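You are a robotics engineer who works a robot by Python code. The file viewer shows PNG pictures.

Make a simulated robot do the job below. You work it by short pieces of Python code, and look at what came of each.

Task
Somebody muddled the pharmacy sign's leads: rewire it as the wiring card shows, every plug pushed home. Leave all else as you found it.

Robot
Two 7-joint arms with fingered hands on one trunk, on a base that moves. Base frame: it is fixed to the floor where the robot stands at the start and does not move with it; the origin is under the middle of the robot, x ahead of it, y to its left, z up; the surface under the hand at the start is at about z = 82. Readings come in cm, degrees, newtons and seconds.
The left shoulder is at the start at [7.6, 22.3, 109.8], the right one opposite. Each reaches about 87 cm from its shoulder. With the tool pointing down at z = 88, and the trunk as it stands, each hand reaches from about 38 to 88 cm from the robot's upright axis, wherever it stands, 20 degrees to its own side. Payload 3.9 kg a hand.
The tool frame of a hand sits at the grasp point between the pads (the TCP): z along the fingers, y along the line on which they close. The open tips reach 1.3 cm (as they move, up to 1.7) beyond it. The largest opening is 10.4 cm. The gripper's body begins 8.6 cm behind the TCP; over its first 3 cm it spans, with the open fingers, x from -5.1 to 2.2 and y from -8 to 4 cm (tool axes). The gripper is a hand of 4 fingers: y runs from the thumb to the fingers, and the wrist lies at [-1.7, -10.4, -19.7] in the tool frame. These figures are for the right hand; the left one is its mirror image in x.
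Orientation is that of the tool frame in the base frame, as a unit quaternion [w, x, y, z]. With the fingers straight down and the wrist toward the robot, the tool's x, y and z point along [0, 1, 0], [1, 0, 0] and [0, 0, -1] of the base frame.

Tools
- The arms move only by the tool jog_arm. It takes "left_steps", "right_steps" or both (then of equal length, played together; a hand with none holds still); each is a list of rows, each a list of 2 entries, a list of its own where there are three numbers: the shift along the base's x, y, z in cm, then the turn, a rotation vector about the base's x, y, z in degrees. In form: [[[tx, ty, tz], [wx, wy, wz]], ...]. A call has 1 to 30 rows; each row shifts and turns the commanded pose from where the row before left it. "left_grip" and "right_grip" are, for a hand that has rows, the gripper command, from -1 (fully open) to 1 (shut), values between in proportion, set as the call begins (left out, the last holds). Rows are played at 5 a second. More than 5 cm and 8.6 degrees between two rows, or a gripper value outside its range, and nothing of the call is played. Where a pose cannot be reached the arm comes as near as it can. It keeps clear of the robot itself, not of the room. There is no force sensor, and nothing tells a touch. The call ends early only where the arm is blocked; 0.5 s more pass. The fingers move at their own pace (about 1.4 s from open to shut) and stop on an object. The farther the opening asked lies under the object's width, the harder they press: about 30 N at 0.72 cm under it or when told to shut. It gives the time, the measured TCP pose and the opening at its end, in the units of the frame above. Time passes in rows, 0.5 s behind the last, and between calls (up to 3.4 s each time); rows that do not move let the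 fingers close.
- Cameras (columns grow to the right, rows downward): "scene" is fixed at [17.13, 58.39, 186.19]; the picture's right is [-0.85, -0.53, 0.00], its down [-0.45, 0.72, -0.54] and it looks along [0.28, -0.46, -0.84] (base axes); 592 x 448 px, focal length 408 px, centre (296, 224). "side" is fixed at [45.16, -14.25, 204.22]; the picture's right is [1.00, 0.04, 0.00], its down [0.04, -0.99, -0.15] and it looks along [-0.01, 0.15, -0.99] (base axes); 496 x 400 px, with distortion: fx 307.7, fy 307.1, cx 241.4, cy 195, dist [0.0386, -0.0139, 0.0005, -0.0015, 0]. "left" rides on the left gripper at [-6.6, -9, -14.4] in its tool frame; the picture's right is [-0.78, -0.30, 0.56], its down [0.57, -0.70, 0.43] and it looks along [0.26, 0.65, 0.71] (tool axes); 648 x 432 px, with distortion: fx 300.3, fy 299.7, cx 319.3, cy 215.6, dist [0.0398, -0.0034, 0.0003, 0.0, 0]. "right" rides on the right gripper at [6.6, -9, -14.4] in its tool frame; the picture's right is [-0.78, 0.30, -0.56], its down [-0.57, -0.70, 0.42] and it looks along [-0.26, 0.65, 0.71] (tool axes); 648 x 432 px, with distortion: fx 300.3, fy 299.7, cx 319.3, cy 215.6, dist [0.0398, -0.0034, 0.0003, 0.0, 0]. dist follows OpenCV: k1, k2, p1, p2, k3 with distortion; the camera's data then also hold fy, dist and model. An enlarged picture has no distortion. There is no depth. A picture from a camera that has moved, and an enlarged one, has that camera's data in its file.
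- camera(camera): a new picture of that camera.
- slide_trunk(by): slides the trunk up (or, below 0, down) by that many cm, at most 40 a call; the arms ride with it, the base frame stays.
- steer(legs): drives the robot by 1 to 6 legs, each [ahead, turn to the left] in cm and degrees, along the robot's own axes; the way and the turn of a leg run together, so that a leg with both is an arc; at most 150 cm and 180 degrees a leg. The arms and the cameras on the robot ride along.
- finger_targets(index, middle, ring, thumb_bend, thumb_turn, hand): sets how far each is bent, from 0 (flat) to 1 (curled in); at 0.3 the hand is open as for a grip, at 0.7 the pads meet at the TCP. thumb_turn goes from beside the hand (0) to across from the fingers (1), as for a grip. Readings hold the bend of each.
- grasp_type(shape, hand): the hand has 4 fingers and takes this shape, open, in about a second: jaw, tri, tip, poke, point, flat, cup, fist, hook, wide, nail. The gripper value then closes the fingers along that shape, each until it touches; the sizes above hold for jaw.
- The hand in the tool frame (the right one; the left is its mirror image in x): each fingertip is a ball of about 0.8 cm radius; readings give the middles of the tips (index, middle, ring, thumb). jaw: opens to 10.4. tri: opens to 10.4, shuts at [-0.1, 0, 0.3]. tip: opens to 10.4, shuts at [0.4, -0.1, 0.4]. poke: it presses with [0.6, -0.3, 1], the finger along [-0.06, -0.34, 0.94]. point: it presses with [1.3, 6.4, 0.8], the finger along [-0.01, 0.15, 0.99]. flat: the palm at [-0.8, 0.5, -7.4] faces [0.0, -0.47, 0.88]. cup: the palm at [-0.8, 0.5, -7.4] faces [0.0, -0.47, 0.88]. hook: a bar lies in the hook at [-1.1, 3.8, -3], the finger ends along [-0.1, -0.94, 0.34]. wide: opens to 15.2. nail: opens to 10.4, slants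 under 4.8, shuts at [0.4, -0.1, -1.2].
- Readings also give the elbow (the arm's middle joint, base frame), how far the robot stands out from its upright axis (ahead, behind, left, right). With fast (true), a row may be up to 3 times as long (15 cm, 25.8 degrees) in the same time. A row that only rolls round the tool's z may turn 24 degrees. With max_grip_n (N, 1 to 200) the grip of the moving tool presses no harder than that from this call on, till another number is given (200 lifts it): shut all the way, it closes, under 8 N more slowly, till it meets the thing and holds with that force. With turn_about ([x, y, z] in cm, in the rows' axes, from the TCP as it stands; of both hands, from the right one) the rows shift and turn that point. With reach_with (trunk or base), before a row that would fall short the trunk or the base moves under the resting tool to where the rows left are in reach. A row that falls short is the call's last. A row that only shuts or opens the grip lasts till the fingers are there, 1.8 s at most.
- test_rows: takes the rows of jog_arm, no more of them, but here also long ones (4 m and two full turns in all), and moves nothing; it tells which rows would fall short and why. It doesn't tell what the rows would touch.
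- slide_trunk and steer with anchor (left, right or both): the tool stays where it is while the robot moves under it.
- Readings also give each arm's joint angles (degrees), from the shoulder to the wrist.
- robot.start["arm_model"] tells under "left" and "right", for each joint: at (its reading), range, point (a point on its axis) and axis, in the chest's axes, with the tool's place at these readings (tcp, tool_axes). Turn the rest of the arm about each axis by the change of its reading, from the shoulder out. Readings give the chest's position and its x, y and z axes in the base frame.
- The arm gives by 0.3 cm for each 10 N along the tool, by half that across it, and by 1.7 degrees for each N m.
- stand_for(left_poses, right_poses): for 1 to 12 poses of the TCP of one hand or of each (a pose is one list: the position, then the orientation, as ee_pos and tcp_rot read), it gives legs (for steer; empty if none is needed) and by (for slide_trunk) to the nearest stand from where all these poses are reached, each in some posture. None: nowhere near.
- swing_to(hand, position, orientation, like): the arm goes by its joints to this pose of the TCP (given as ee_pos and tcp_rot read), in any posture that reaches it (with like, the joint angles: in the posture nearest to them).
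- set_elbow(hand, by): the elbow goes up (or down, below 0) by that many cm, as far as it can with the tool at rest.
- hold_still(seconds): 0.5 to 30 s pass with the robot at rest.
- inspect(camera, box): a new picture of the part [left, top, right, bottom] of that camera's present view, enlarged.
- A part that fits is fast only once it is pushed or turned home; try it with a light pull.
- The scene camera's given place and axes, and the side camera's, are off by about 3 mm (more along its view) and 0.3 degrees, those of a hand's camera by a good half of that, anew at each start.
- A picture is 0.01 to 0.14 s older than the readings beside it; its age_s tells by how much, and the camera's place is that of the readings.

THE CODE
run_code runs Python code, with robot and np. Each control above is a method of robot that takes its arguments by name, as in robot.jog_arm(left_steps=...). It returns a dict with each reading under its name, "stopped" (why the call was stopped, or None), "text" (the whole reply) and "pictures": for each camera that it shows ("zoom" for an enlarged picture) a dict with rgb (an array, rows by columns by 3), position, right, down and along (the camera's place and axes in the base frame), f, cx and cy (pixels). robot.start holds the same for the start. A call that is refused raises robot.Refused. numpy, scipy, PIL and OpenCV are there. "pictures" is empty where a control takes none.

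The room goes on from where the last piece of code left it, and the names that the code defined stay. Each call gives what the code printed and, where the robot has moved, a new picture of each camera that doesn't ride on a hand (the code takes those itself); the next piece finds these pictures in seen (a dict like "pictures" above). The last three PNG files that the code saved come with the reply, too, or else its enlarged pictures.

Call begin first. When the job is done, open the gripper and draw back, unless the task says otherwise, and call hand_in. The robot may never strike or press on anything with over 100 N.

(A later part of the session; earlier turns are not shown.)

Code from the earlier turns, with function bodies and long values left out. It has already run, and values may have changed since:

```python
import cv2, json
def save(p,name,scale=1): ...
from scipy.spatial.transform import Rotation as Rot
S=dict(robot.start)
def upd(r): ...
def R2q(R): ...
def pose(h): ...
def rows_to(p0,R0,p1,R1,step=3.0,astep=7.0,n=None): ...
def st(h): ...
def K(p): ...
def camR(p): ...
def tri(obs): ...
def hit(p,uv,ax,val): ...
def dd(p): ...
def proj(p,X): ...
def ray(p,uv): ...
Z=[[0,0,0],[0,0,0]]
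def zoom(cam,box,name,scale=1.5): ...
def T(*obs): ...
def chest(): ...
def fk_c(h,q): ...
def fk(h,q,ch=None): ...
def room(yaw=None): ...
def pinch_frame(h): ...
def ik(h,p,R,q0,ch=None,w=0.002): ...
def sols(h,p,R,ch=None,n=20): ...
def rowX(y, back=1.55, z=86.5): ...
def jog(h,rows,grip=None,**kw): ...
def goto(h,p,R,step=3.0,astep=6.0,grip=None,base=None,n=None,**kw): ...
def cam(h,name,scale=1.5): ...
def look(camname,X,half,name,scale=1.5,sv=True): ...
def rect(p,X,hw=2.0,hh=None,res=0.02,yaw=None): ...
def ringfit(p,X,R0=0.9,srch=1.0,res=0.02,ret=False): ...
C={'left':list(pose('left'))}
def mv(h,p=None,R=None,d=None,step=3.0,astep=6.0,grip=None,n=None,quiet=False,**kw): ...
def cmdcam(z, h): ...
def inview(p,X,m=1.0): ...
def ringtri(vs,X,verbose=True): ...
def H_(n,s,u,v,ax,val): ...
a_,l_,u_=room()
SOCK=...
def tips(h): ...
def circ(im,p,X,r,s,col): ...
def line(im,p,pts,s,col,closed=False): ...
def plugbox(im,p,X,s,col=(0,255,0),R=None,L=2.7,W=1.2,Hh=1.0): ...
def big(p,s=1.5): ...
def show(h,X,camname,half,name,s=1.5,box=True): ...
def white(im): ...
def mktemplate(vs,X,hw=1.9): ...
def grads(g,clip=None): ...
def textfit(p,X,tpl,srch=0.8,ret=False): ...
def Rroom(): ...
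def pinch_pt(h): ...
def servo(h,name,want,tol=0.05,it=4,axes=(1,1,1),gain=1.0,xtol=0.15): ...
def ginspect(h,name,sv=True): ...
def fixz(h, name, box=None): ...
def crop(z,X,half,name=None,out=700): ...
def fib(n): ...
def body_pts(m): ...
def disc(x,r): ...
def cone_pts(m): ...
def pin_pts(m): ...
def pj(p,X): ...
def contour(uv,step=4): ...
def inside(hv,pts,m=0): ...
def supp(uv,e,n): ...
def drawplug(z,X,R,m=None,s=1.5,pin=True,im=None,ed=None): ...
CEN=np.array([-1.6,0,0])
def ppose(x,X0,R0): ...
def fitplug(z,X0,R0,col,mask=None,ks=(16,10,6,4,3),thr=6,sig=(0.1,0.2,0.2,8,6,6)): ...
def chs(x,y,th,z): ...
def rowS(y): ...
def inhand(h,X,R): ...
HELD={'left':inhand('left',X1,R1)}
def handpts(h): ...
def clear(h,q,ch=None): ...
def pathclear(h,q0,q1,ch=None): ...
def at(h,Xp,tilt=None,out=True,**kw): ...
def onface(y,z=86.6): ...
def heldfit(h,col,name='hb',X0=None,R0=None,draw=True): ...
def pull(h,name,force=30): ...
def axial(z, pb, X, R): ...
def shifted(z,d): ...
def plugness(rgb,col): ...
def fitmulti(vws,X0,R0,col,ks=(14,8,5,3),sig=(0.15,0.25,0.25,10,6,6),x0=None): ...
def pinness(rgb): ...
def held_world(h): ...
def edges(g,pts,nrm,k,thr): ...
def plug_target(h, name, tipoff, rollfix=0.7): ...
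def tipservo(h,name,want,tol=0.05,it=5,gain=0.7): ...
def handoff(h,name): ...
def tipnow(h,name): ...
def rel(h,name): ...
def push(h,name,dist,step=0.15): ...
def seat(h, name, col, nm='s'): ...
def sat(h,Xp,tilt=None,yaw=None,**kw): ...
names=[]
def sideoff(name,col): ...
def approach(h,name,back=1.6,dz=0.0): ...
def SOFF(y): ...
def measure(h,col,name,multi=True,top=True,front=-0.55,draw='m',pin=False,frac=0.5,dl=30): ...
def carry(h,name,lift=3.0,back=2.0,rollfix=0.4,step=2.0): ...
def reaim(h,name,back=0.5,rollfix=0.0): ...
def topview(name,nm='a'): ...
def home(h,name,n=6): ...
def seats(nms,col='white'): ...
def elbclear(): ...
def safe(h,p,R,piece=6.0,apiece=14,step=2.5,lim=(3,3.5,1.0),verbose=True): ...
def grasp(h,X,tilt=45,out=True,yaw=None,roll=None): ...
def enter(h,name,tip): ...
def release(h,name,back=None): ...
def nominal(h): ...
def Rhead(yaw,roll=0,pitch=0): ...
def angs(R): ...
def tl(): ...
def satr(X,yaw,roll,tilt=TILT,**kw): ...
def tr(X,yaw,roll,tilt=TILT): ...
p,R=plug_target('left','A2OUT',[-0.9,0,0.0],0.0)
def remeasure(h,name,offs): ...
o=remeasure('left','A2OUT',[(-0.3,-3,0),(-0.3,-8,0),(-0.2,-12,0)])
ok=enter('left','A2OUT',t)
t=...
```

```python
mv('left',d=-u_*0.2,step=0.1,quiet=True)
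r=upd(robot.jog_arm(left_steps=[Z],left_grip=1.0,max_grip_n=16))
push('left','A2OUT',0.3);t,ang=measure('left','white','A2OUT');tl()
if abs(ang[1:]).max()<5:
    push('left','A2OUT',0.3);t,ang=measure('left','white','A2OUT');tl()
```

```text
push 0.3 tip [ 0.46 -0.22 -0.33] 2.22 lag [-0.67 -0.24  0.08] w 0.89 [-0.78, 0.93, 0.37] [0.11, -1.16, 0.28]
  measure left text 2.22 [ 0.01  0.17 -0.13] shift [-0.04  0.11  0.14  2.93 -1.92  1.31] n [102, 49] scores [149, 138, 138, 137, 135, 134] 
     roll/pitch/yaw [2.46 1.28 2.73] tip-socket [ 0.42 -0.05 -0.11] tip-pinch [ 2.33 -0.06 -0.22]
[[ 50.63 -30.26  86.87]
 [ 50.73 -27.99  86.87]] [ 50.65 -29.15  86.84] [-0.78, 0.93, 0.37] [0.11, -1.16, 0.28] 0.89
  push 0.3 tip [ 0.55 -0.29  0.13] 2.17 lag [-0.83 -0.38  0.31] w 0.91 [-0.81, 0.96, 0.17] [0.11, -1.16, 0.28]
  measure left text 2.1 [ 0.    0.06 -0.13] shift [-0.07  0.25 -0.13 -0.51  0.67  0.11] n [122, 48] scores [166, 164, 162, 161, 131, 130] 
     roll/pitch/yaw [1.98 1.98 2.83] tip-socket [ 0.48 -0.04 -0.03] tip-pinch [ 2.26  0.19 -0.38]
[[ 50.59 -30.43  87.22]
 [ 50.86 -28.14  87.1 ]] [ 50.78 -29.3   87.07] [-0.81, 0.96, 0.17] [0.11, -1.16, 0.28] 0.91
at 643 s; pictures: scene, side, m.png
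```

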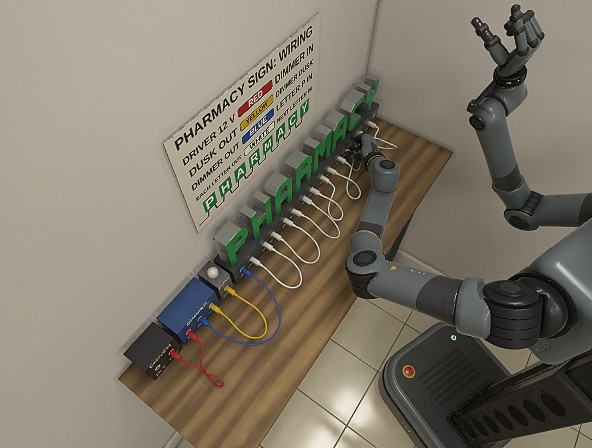

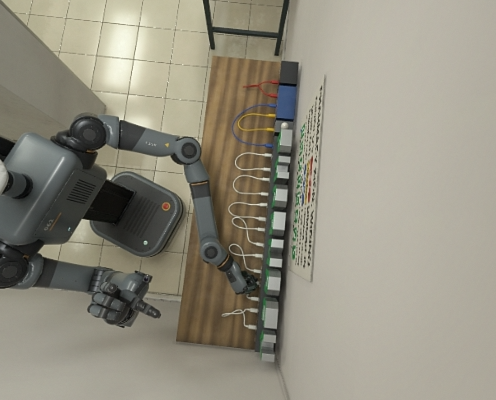

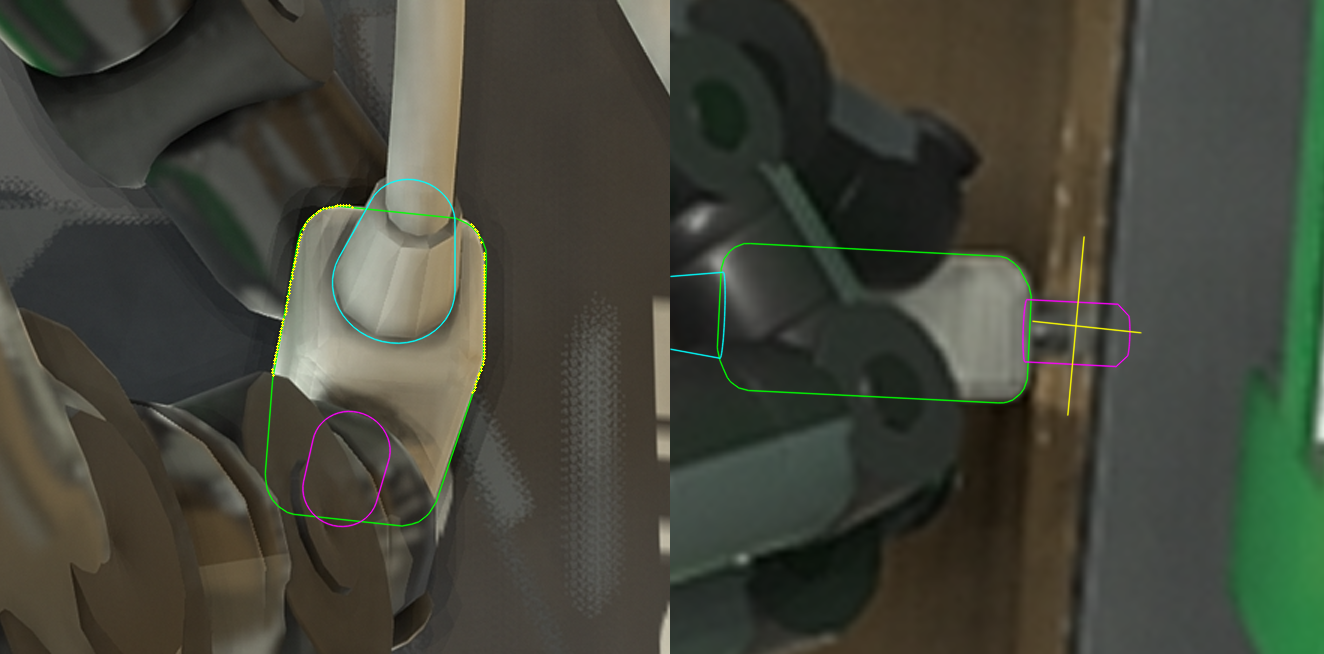

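```python
mv('left',d=-u_*0.25+l_*0.35,step=0.12,quiet=True)
r=upd(robot.jog_arm(left_steps=[Z],left_grip=1.0,max_grip_n=22))
t,ang=measure('left','white','A2OUT');tl();print(Rroom().T@(pose('left')[0]-C['left'][0]))
if abs(ang[1:]).max()<5:
    push('left','A2OUT',0.3);t,ang=measure('left','white','A2OUT');tl()
```

```text
measure left text 2.11 [0.01 0.13 0.03] shift [ 0.15 -0.21 -0.06 -1.48 -3.07 -3.27] n [126, 47] scores [166, 162, 148, 140, 138, 135] 
     roll/pitch/yaw [ 0.35 -1.23 -0.47] tip-socket [ 0.91  0.   -0.03] tip-pinch [ 2.41 -0.16 -0.3 ]
[[ 50.97 -30.11  86.88]
 [ 51.1  -27.91  86.91]] [ 51.07 -29.    86.84] [-0.83, 0.93, 0.31] [0.08, -1.08, 0.22] 0.85
[-0.56 -0.41  0.33]
  push 0.3 tip [ 0.96 -0.02 -0.02] 2.07 lag [-0.81 -0.42  0.33] w 0.84 [-0.83, 0.93, 0.31] [0.08, -1.08, 0.22]
  measure left text 2.08 [0.01 0.12 0.03] shift [-0.07  0.02  0.02  0.8   0.69 -1.34] n [127, 45] scores [166, 163, 162, 161, 145, 145] 
     roll/pitch/yaw [ 1.13 -0.52 -1.83] tip-socket [ 0.89 -0.06 -0.04] tip-pinch [ 2.34 -0.2  -0.31]
[[ 51.02 -30.13  86.88]
 [ 51.15 -27.93  86.91]] [ 51.12 -29.02  86.84] [-0.83, 0.93, 0.31] [0.08, -1.08, 0.22] 0.84
at 646 s; pictures: scene, side, m.png
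```

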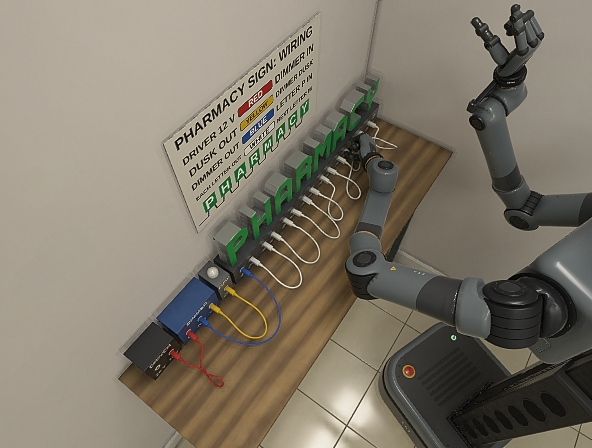

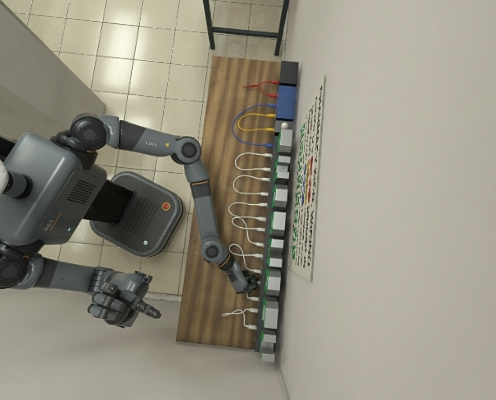

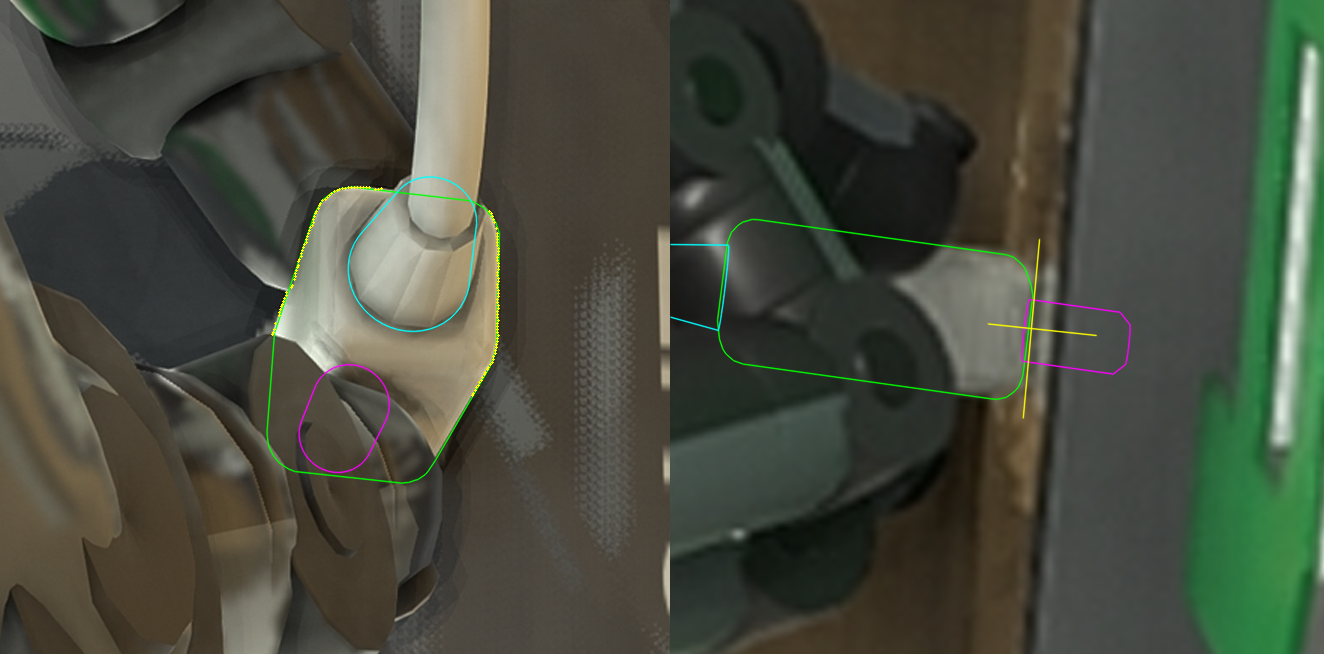

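```python
push('left','A2OUT',0.15)
lag=Rroom().T@(pose('left')[0]-C['left'][0]);mv('left',d=Rroom()@np.array([lag[0]*0.4,lag[1]*0.5,lag[2]*0.5]),step=0.2,quiet=True)
release('left','A2OUT')
safe('left',C['left'][0]+u_*3-a_*3,C['left'][1])
sat('left',np.array([33,-14,95]),step=2.5)
print(names)
save(seats(['POUT','HIN','HOUT','A1IN','A1OUT','RIN','ROUT','MIN','MOUT','A2IN','A2OUT','CIN','COUT','YIN']),'s.png')
look('side',[44,-18,83],30,'top1',2)
```

```text
push 0.15 tip [ 0.83  0.04 -0.01] 1.98 lag [-1.02 -0.31  0.37] w 0.85 [-0.83, 0.93, 0.31] [0.12, -1.27, 0.21]
  open 2.13
 mv left at [ 50.74 -28.76  90.73] err [-0.03 -0.11  0.02] ang [ 0.1  -0.15 -0.23] elb [25.8, 16.35, 104.79] j [ 57.  38. -74.  83. -12. -40.  45.] w 2.1
 safe left [ 47.73 -28.45  93.9 ] elb [26.45, 17.48, 105.52] j [ 58.  41. -73.  93.  -8. -47.  42.] clear [10.66 20.77  5.17]
 safe left [ 33.07 -14.07  95.62] elb [21.52, 33.66, 109.56] j [ 41.  72. -71. 138. -15. -54.  46.] clear [25.88 34.45 11.44]
['PIN', 'POUT', 'HIN', 'HOUT', 'A1IN', 'A1OUT', 'RIN', 'ROUT', 'MIN', 'MOUT', 'A2IN', 'A2OUT', 'CIN', 'COUT', 'YIN', 'YOUT']
POUT axial -0.01 lateral -0.01 roll -0 yaw 0.0
HIN axial 0.01 lateral -0.00 roll 0 yaw 0.3
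HOUT axial 0.03 lateral -0.00 roll -1 yaw 0.3
A1IN axial 0.06 lateral -0.01 roll -3 yaw 0.2
A1OUT axial 0.04 lateral -0.11 roll 3 yaw 0.0
RIN axial -0.03 lateral 0.09 roll -11 yaw -1.2
ROUT axial 0.05 lateral 0.05 roll -1 yaw -0.6
MIN axial 0.02 lateral 0.20 roll 1 yaw -1.5
MOUT axial 0.08 lateral -0.00 roll 2 yaw 0.0
A2IN axial 0.03 lateral 0.13 roll -4 yaw -0.2
A2OUT axial 0.09 lateral 0.02 roll -2 yaw 0.0
CIN axial 0.03 lateral 0.07 roll -1 yaw -0.0
COUT axial 0.07 lateral 0.07 roll 8 yaw 0.4
YIN axial 0.05 lateral 0.08 roll -1 yaw -0.7
at 657 s; pictures: scene, side, s.png, top1.png
```

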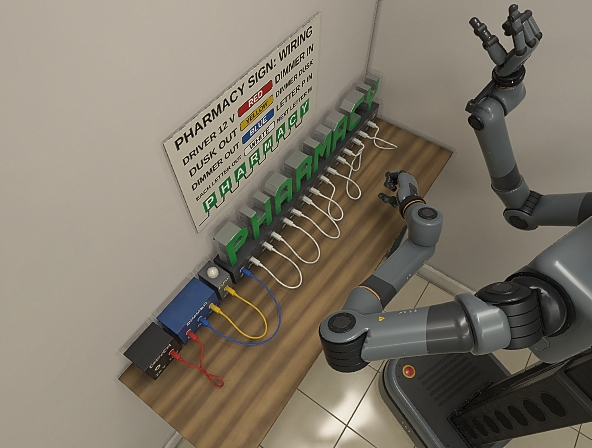

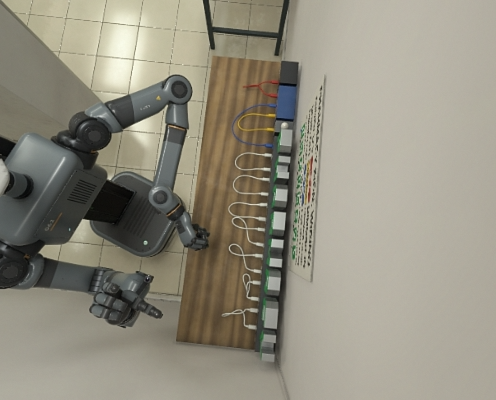

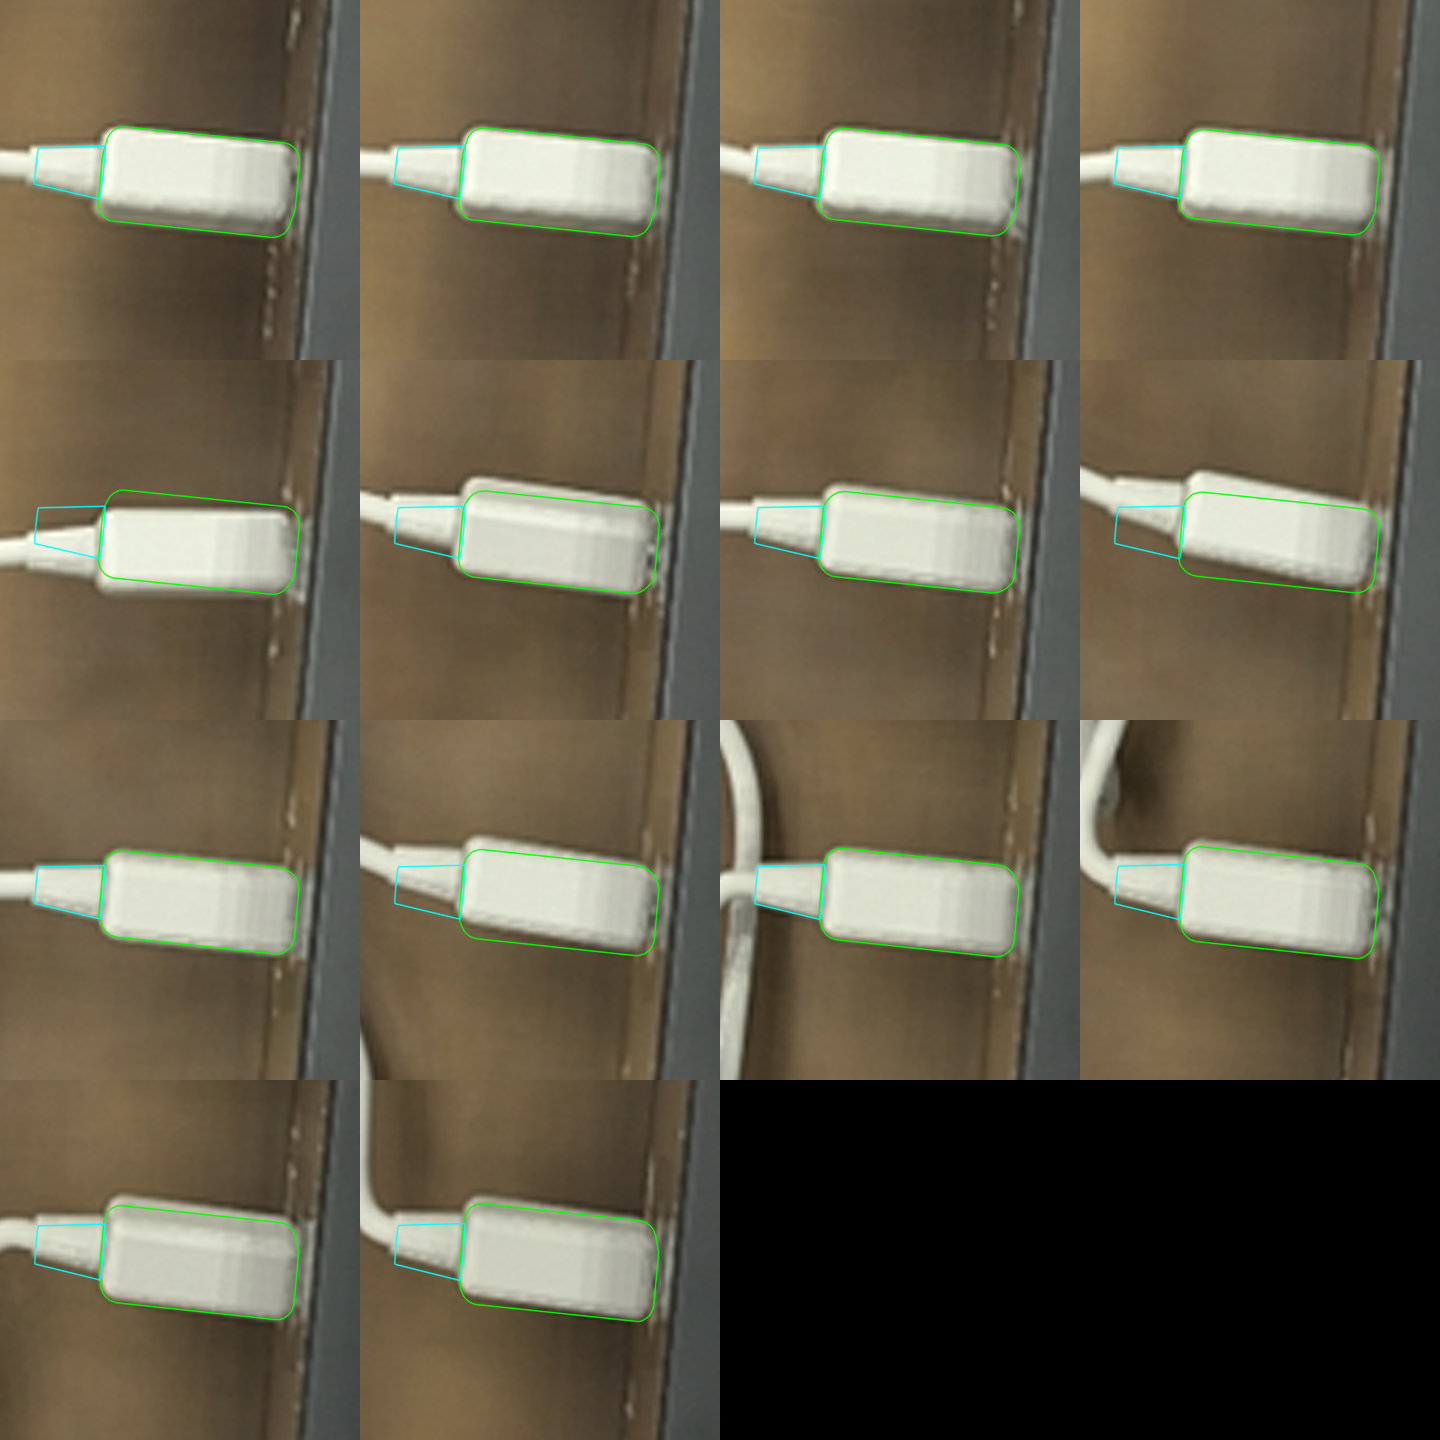

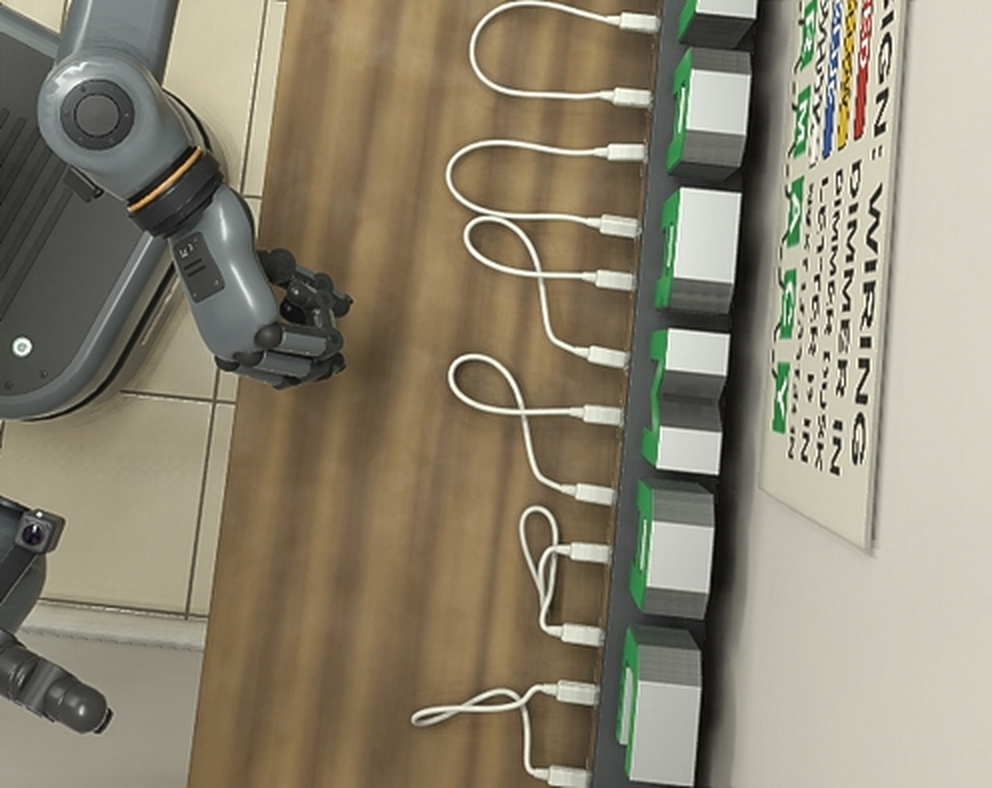

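```python
sat('left',SOCK['RIN']-a_*9+u_*7,step=2.5)
upd(robot.set_elbow(hand='left',by=-8));st('left');C['left']=list(pose('left'))
r=upd(robot.jog_arm(left_steps=[Z],left_grip=0.58))
r=approach('left','RIN',back=1.8);tl()
z=look('left',pinch_pt('left'),3.5,'b',sv=False)
save(np.hstack([topview('RIN'),cv2.resize(z['rgb'],(892,600))]),'a.png')
```

```text
safe left [45.02 -4.96 94.1 ] elb [17.88, 38.81, 114.54] j [ 32.  88. -60. 122. -23. -23.  62.] clear [14.36 44.23  8.87]
left [45.02, -4.97, 94.11] [0.13, 0.907, 0.119, 0.383] w 2.1 j [11.2, 74.0, -34.9, 124.8, -0.7, -26.5, 25.9] elb [15.04, 39.1, 106.68] t 661.1
 safe left [51.81 -5.54 89.33] elb [17.13, 35.97, 103.66] j [ 20.  66. -42. 107.   1. -18.  21.] clear [ 7.56 44.12  2.06]
  hover [-2.2  -0.17  2.2 ] 1.89
  servo RIN rel [-1.85  0.2   0.11] score 1.69
  servo RIN rel [-1.83  0.04 -0.05] score 1.44
[[52.24 -7.4  86.83]
 [52.18 -3.49 86.29]] [52.13 -5.5  86.62] [-0.77, 1.76, 0.52] [0.04, -2.09, 0.3] 2.1
at 665 s; pictures: scene, side, a.png
```

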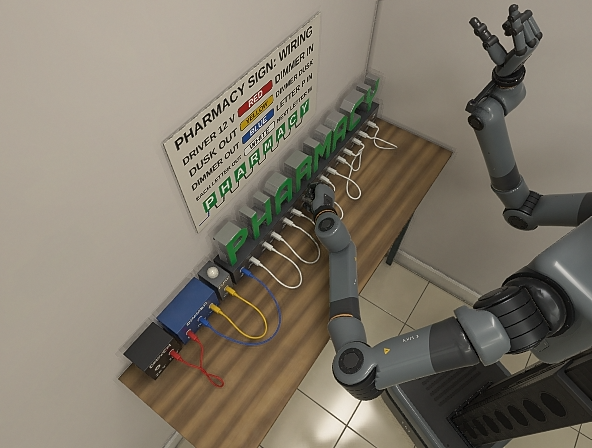

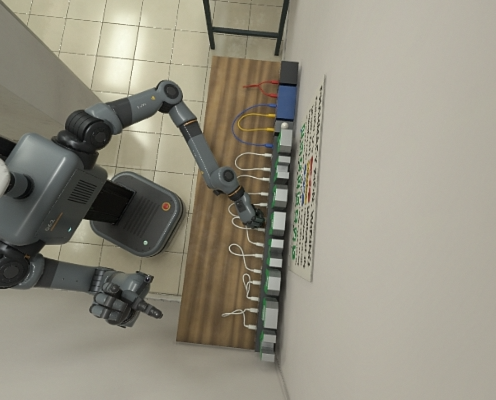

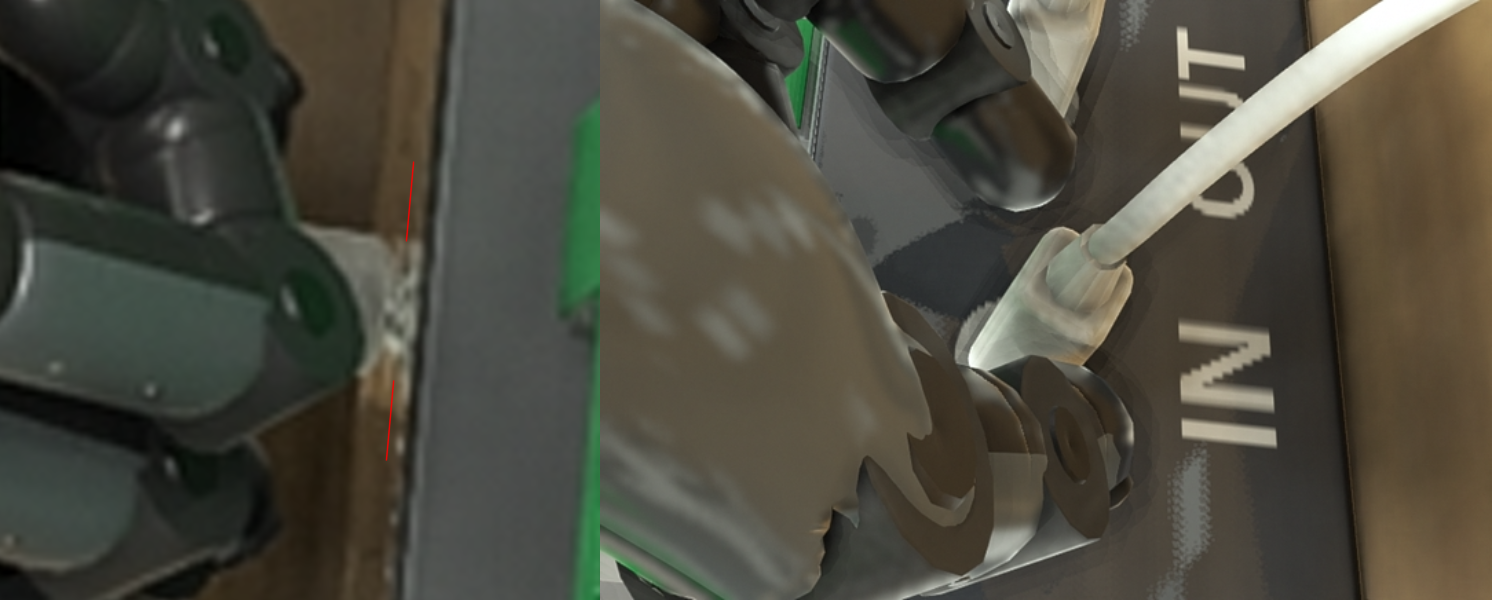

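```python
r=upd(robot.jog_arm(left_steps=[Z],left_grip=1.0,max_grip_n=16));r=upd(robot.jog_arm(left_steps=[Z]));tl()
print(rel('left','RIN')[:2])
d,sc=handoff('left','RIN');HELD['left']=inhand('left',SOCK['RIN']-d,Rhead(-3.4,12))
t,ang=measure('left','white','RIN')
```

```text
[[52.01 -6.56 86.6 ]
 [52.28 -4.03 86.65]] [52.14 -5.47 86.64] [-0.85, 0.9, 0.4] [0.15, -1.44, 0.21] 0.88
(array([-1.82,  0.07, -0.03]), 1.64)
  measure left text 1.57 [ 0.01  0.09 -0.07] shift [ 0.2   0.04 -0.17 14.33 -3.91 -0.8 ] n [124, 49] scores [159, 130, 128, 124, 63, 63] 
     roll/pitch/yaw [26.31 -3.77 -1.28] tip-socket [ 1.09 -0.02 -0.  ] tip-pinch [ 2.92 -0.09  0.03]
at 667 s; pictures: scene, side, m.png
```

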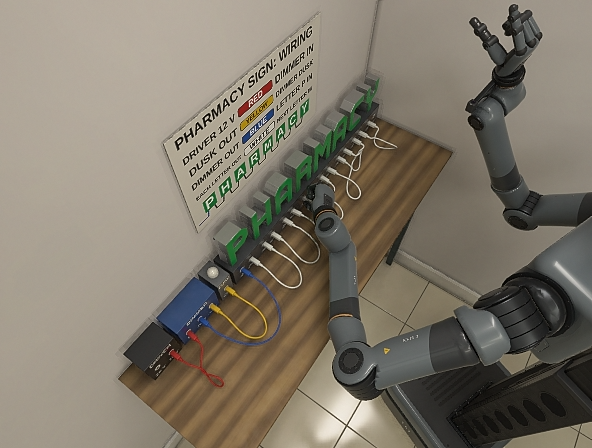

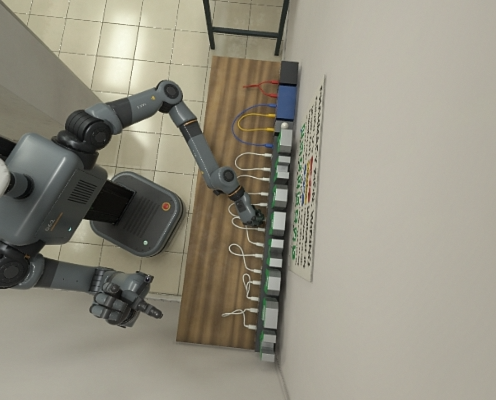

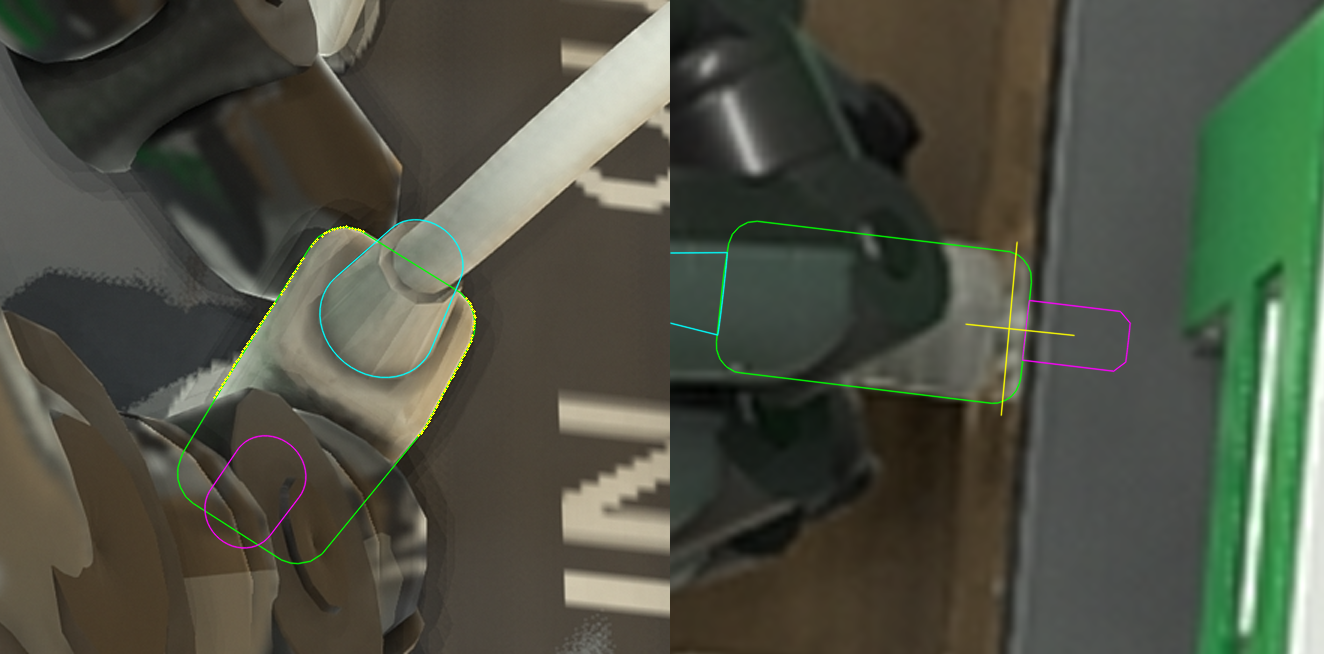

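```python
def press(name,n=4,lagmax=-0.85):
    r=upd(robot.jog_arm(left_steps=[Z],left_grip=1.0,max_grip_n=24))
    for k in range(n):
        mv('left',d=a_*0.27,step=0.12,quiet=True);lag=Rroom().T@(pose('left')[0]-C['left'][0])
        print('  press',rel('left',name)[0],'lag',lag,S['left_width'],S['left_fingertips'][0],S['left_fingertips'][3])
        if lag[0]<lagmax: break
        if S['left_width']<0.45: print('  narrow');break
def letgo(name):
    lag=Rroom().T@(pose('left')[0]-C['left'][0]);mv('left',d=Rroom()@np.array([min(0,lag[0]+0.3),lag[1]*0.4,lag[2]*0.4]),step=0.2,quiet=True)
    r=upd(robot.jog_arm(left_steps=[Z],left_grip=0.56));r=upd(robot.jog_arm(left_steps=[Z,Z]));HELD['left']=None
    mv('left',d=u_*3.5-a_*0.3,step=0.7,quiet=True)
press('RIN')
letgo('RIN')
sat('left',SOCK['RIN']-a_*11+u_*7,step=2.5)
save(seats(['A1OUT','RIN','ROUT','MIN']),'s.png')
cam('left','l1',1.5)
```

```text
press [-1.8  -0.12  0.31] lag [-0.37 -0.22  0.07] 0.63 [-0.81, 0.76, 0.35] [0.16, -1.23, 0.29]
  press [-1.59 -0.14  0.7 ] lag [-0.43 -0.11  0.43] 0.61 [-0.68, 0.23, 0.21] [0.16, -0.77, 0.06]
  press [-1.31 -0.09  0.44] lag [-0.42 -0.14  0.33] 0.24 [-0.65, 0.23, 0.37] [0.2, -0.64, 0.16]
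  narrow
 safe left [42.86 -4.89 93.96] elb [13.88, 39.8, 106.62] j [  8.  74. -34. 128.  -2. -29.  26.] clear [16.59 44.13 10.06]
A1OUT axial 0.04 lateral -0.10 roll 5 yaw 0.1
RIN axial -0.07 lateral 0.02 roll -16 yaw 5.3
ROUT axial 0.06 lateral 0.04 roll -2 yaw -0.3
MIN axial 0.03 lateral 0.19 roll 0 yaw -1.6
at 676 s; pictures: scene, side, s.png, l1.png
```

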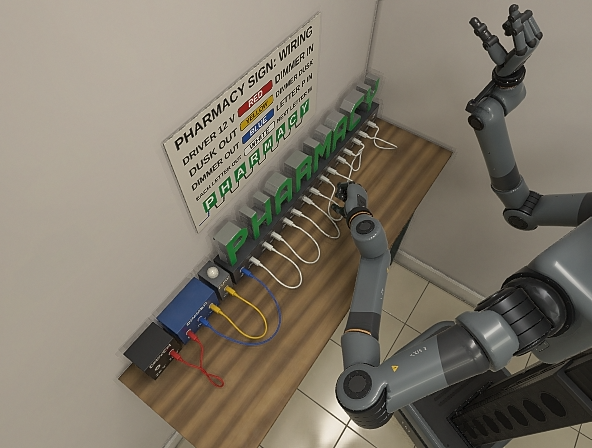

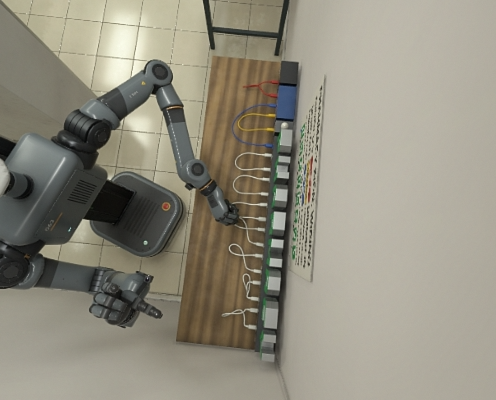

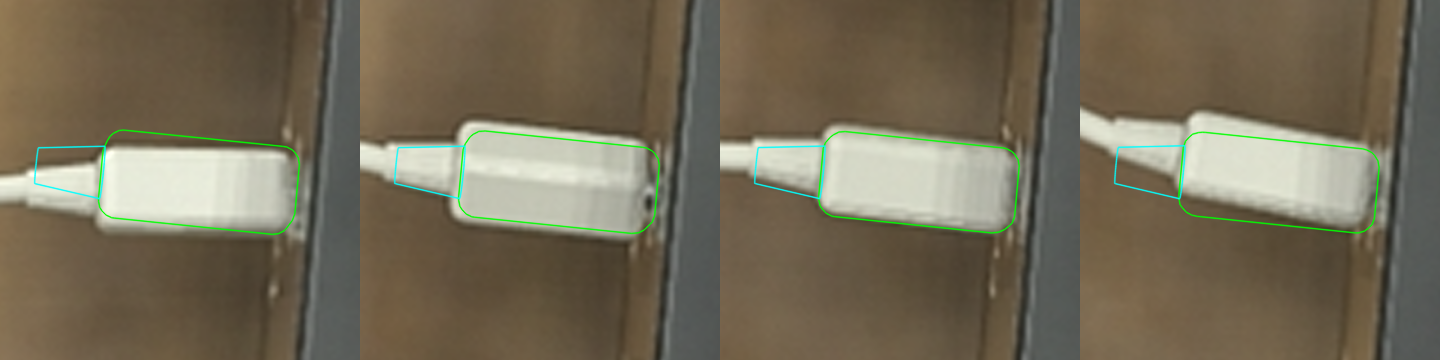

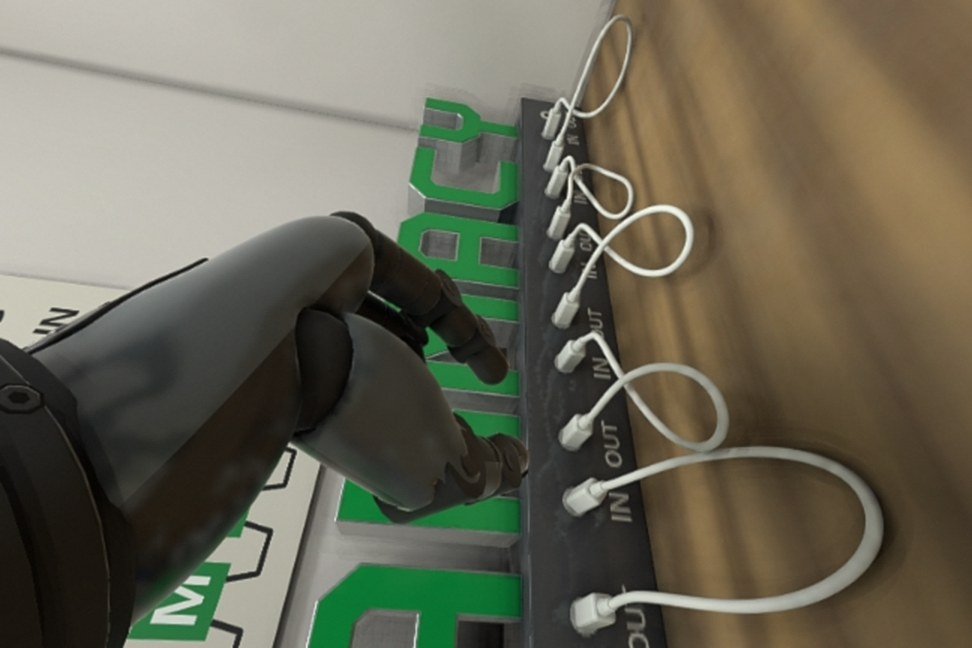

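```python
X=SOCK['RIN']
r=upd(robot.jog_arm(left_steps=[Z],left_grip=0.6))
satr(X-a_*2.0+u_*2.5,-3.4,9,step=1.5,lim=(3,4,0.3))
r,sc,Xc=rel('left','RIN');print('hover',r,sc,S['left_width'])
mv('left',d=Rroom()@(np.array([-1.6,0,0.3])-r),step=0.5,quiet=True)
servo('left','RIN',[-1.6,0.0,-0.15],tol=0.1,gain=0.7);tl()
z=look('left',pinch_pt('left'),3.5,'b',sv=False)
save(np.hstack([topview('RIN'),cv2.resize(z['rgb'],(892,600))]),'a.png')
```

```text
safe left [51.86 -5.59 89.53] elb [20.73, 34.23, 108.01] j [ 34.  70. -54. 111.  15. -33.   7.] clear [ 7.52 42.85  2.02]
hover [-2.14  0.07  2.33] 2.07 1.97
  servo RIN rel [-1.63 -0.12  0.4 ] score 2.0
  servo RIN rel [-1.6   0.03  0.02] score 2.19
  servo RIN rel [-1.58  0.29 -0.06] score 1.95
  servo RIN rel [-1.54 -0.13 -0.08] score 1.83
  servo RIN rel [-1.63 -0.15 -0.26] score 1.85
[[52.27 -7.56 86.11]
 [52.35 -3.78 86.6 ]] [52.33 -5.63 86.38] [-0.85, 1.8, 0.37] [-0.01, -1.92, 0.27] 2.1
at 684 s; pictures: scene, side, a.png
```

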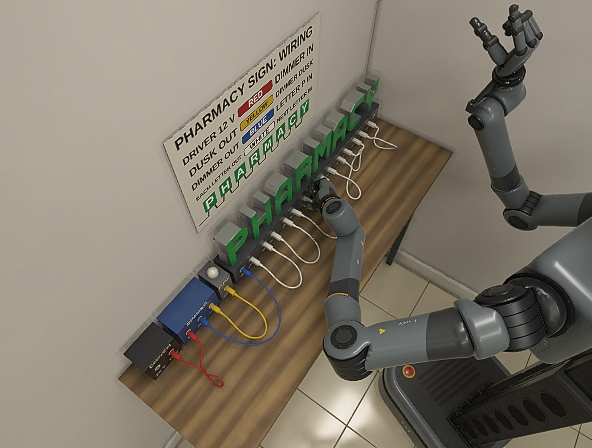

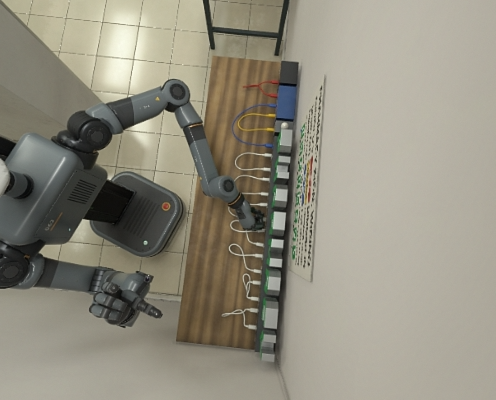

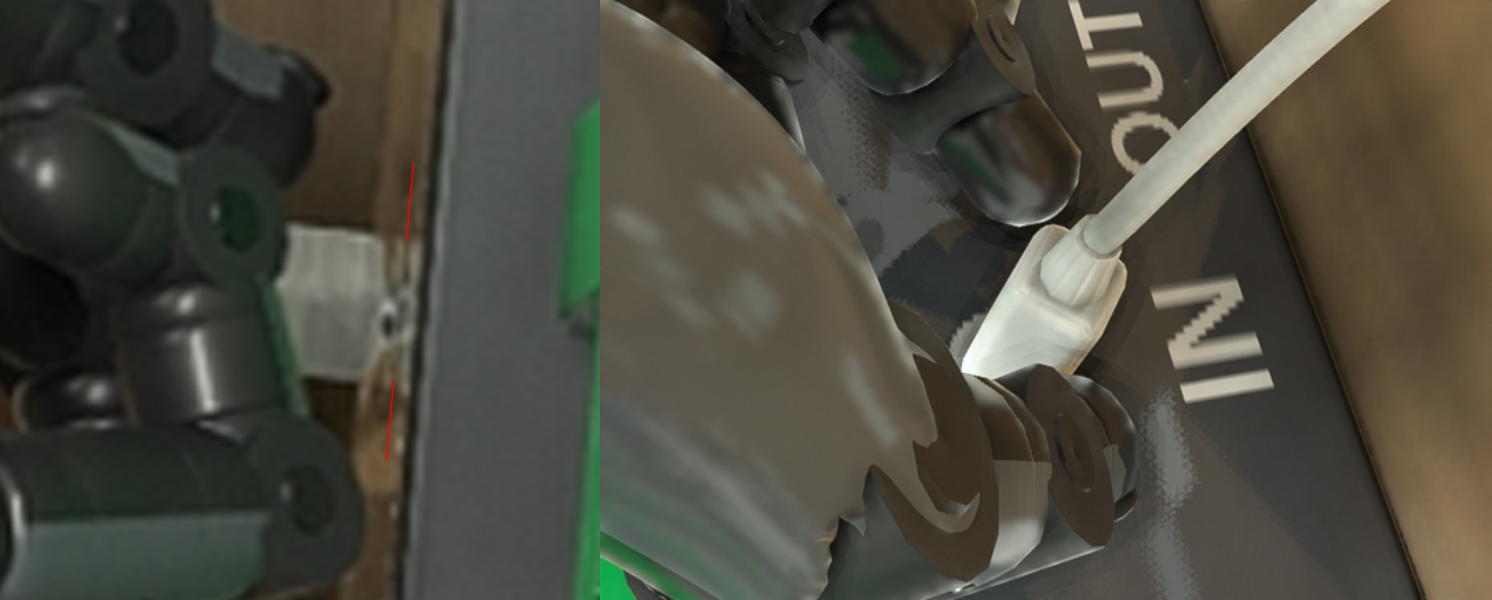

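```python
r=upd(robot.jog_arm(left_steps=[Z],left_grip=1.0,max_grip_n=16));r=upd(robot.jog_arm(left_steps=[Z]));tl()
print(rel('left','RIN')[:2])
d,sc=handoff('left','RIN');HELD['left']=inhand('left',SOCK['RIN']-d,Rhead(-3.4,30))
t,ang=measure('left','white','RIN')
```

```text
[[52.21 -6.27 86.21]
 [52.5  -4.03 86.64]] [52.33 -5.58 86.37] [-0.67, 0.57, 0.3] [0.09, -1.6, 0.34] 0.68
(array([-1.63, -0.08, -0.15]), 1.92)
  measure left text 1.96 [0.   0.04 0.08] shift [ 0.2   0.02 -0.07  3.31 -1.44 -0.05] n [153, 49] scores [183, 183, 182, 181, 181, 171] 
     roll/pitch/yaw [33.3  -1.44 -0.09] tip-socket [ 1.1   0.01 -0.01] tip-pinch [2.73 0.09 0.14]
at 685 s; pictures: scene, side, m.png
```

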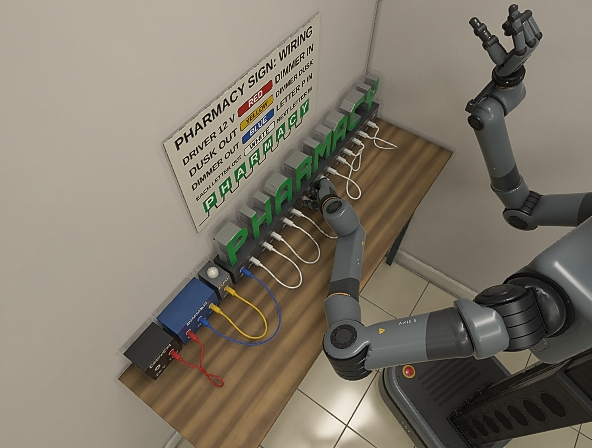

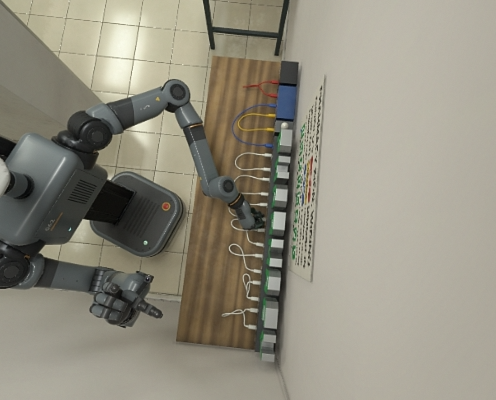

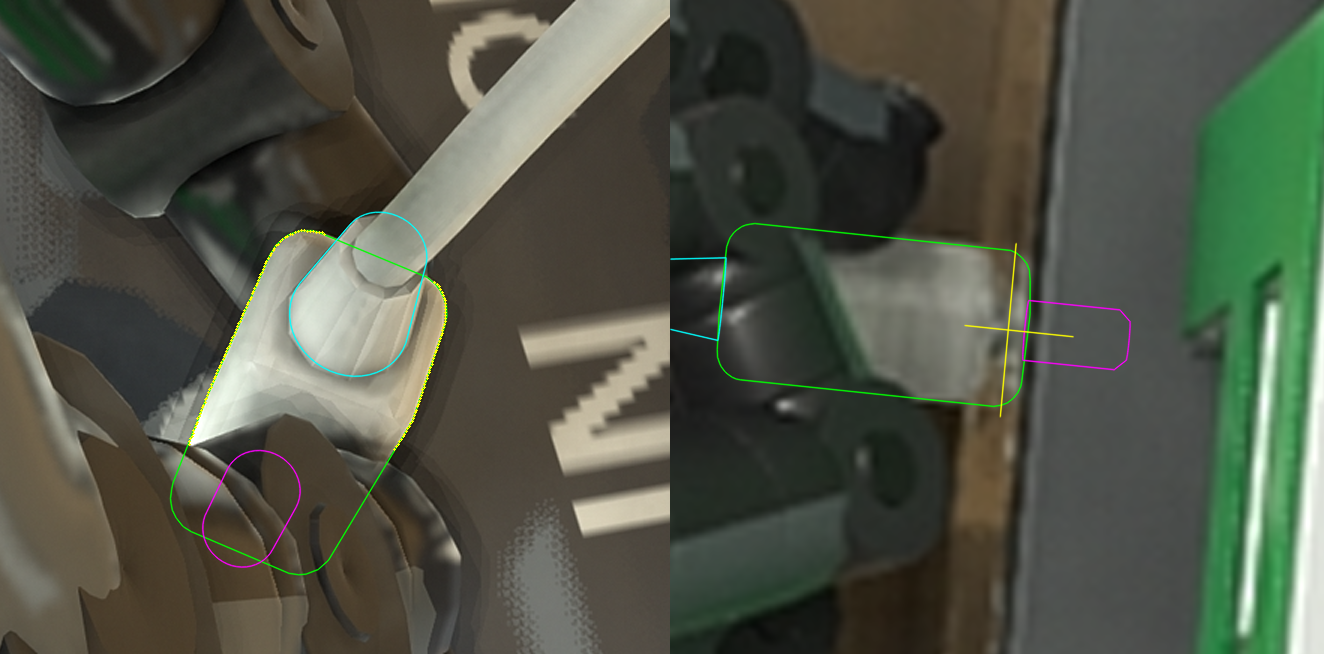

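```python
def twist(name,deg):
    d,sc=handoff('left',name);ax=SOCK[name]-d
    p0,R0=C['left'];pm=pose('left')[0];piv=ax+(p0-pm)
    D=Rot.from_rotvec(a_*np.radians(deg)).as_matrix()
    mv('left',piv+D@(p0-piv),D@R0,step=0.2,astep=1.5,quiet=True)
    print('  twist',rel('left',name)[0],'lag',Rroom().T@(pose('left')[0]-C['left'][0]),S['left_width'],S['left_fingertips'][0],S['left_fingertips'][3])
twist('RIN',-8)
t,ang=measure('left','white','RIN',top=False)
```

```text
twist [-1.64 -0.   -0.26] lag [-0.18  0.03 -0.07] 0.67 [-0.67, 0.57, 0.3] [0.27, -1.64, 0.28]
  measure left text 1.9 [ 0.01  0.1  -0.05] shift [ 0.1  -0.14  0.09 -1.8  -0.45 -0.95] n [159] scores [156, 156, 155, 155, 154, 154] 
     roll/pitch/yaw [23.41 -1.78 -0.83] tip-socket [ 1.19 -0.07 -0.03] tip-pinch [ 2.83 -0.07  0.23]
at 687 s; pictures: scene, side, m.png
```

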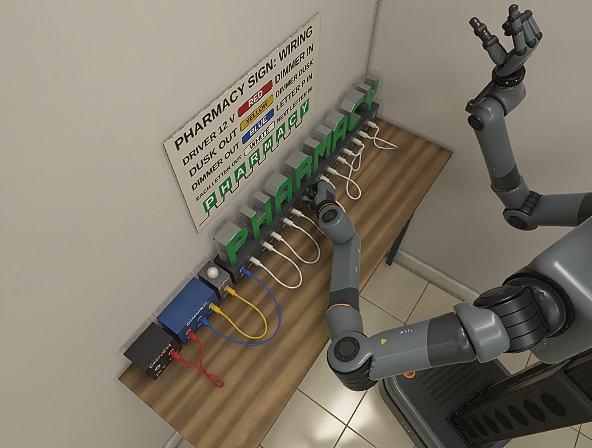

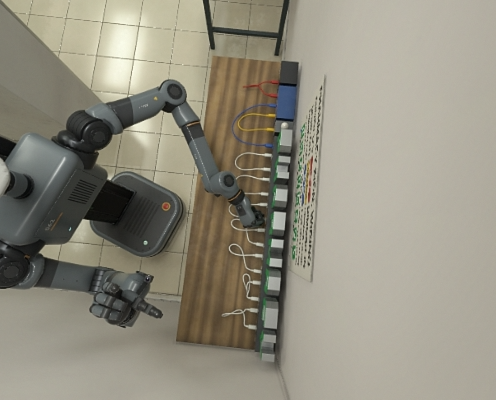

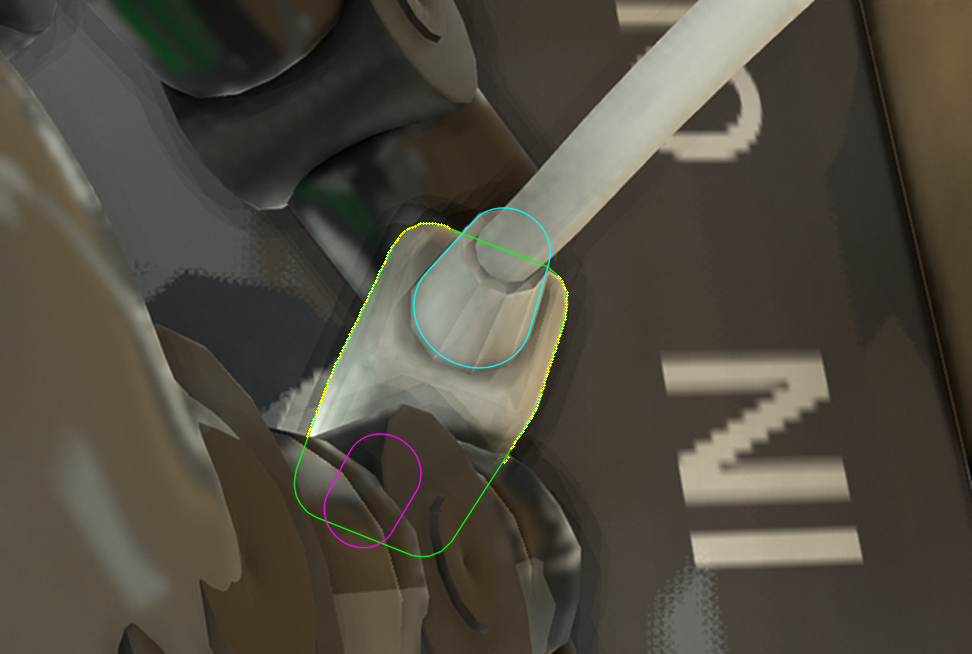

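```python
twist('RIN',-8);twist('RIN',-8)
t,ang=measure('left','white','RIN',top=False);tl()
print(clear('left',S['left_joint angles']))
```

```text
twist [-1.65 -0.21 -0.25] lag [-0.19 -0.1  -0.05] 0.65 [-0.71, 0.64, 0.34] [0.07, -1.41, 0.13]
  twist [-1.63 -0.32 -0.18] lag [-0.17 -0.16 -0.04] 0.68 [-0.71, 0.64, 0.34] [0.07, -1.41, 0.13]
  measure left text 1.73 [ 0.    0.05 -0.04] shift [-0.03  0.11 -0.08 -2.73 -0.17  0.33] n [150] scores [149, 149, 148, 148, 148, 148] 
     roll/pitch/yaw [ 4.7  -2.04  0.2 ] tip-socket [ 1.17 -0.19 -0.02] tip-pinch [2.8  0.13 0.16]
[[52.2  -6.62 86.58]
 [52.34 -4.44 86.28]] [52.32 -5.83 86.46] [-0.71, 0.64, 0.34] [0.07, -1.41, 0.13] 0.68
[ 6.89 44.31  1.39]
at 691 s; pictures: scene, side, m.png
```

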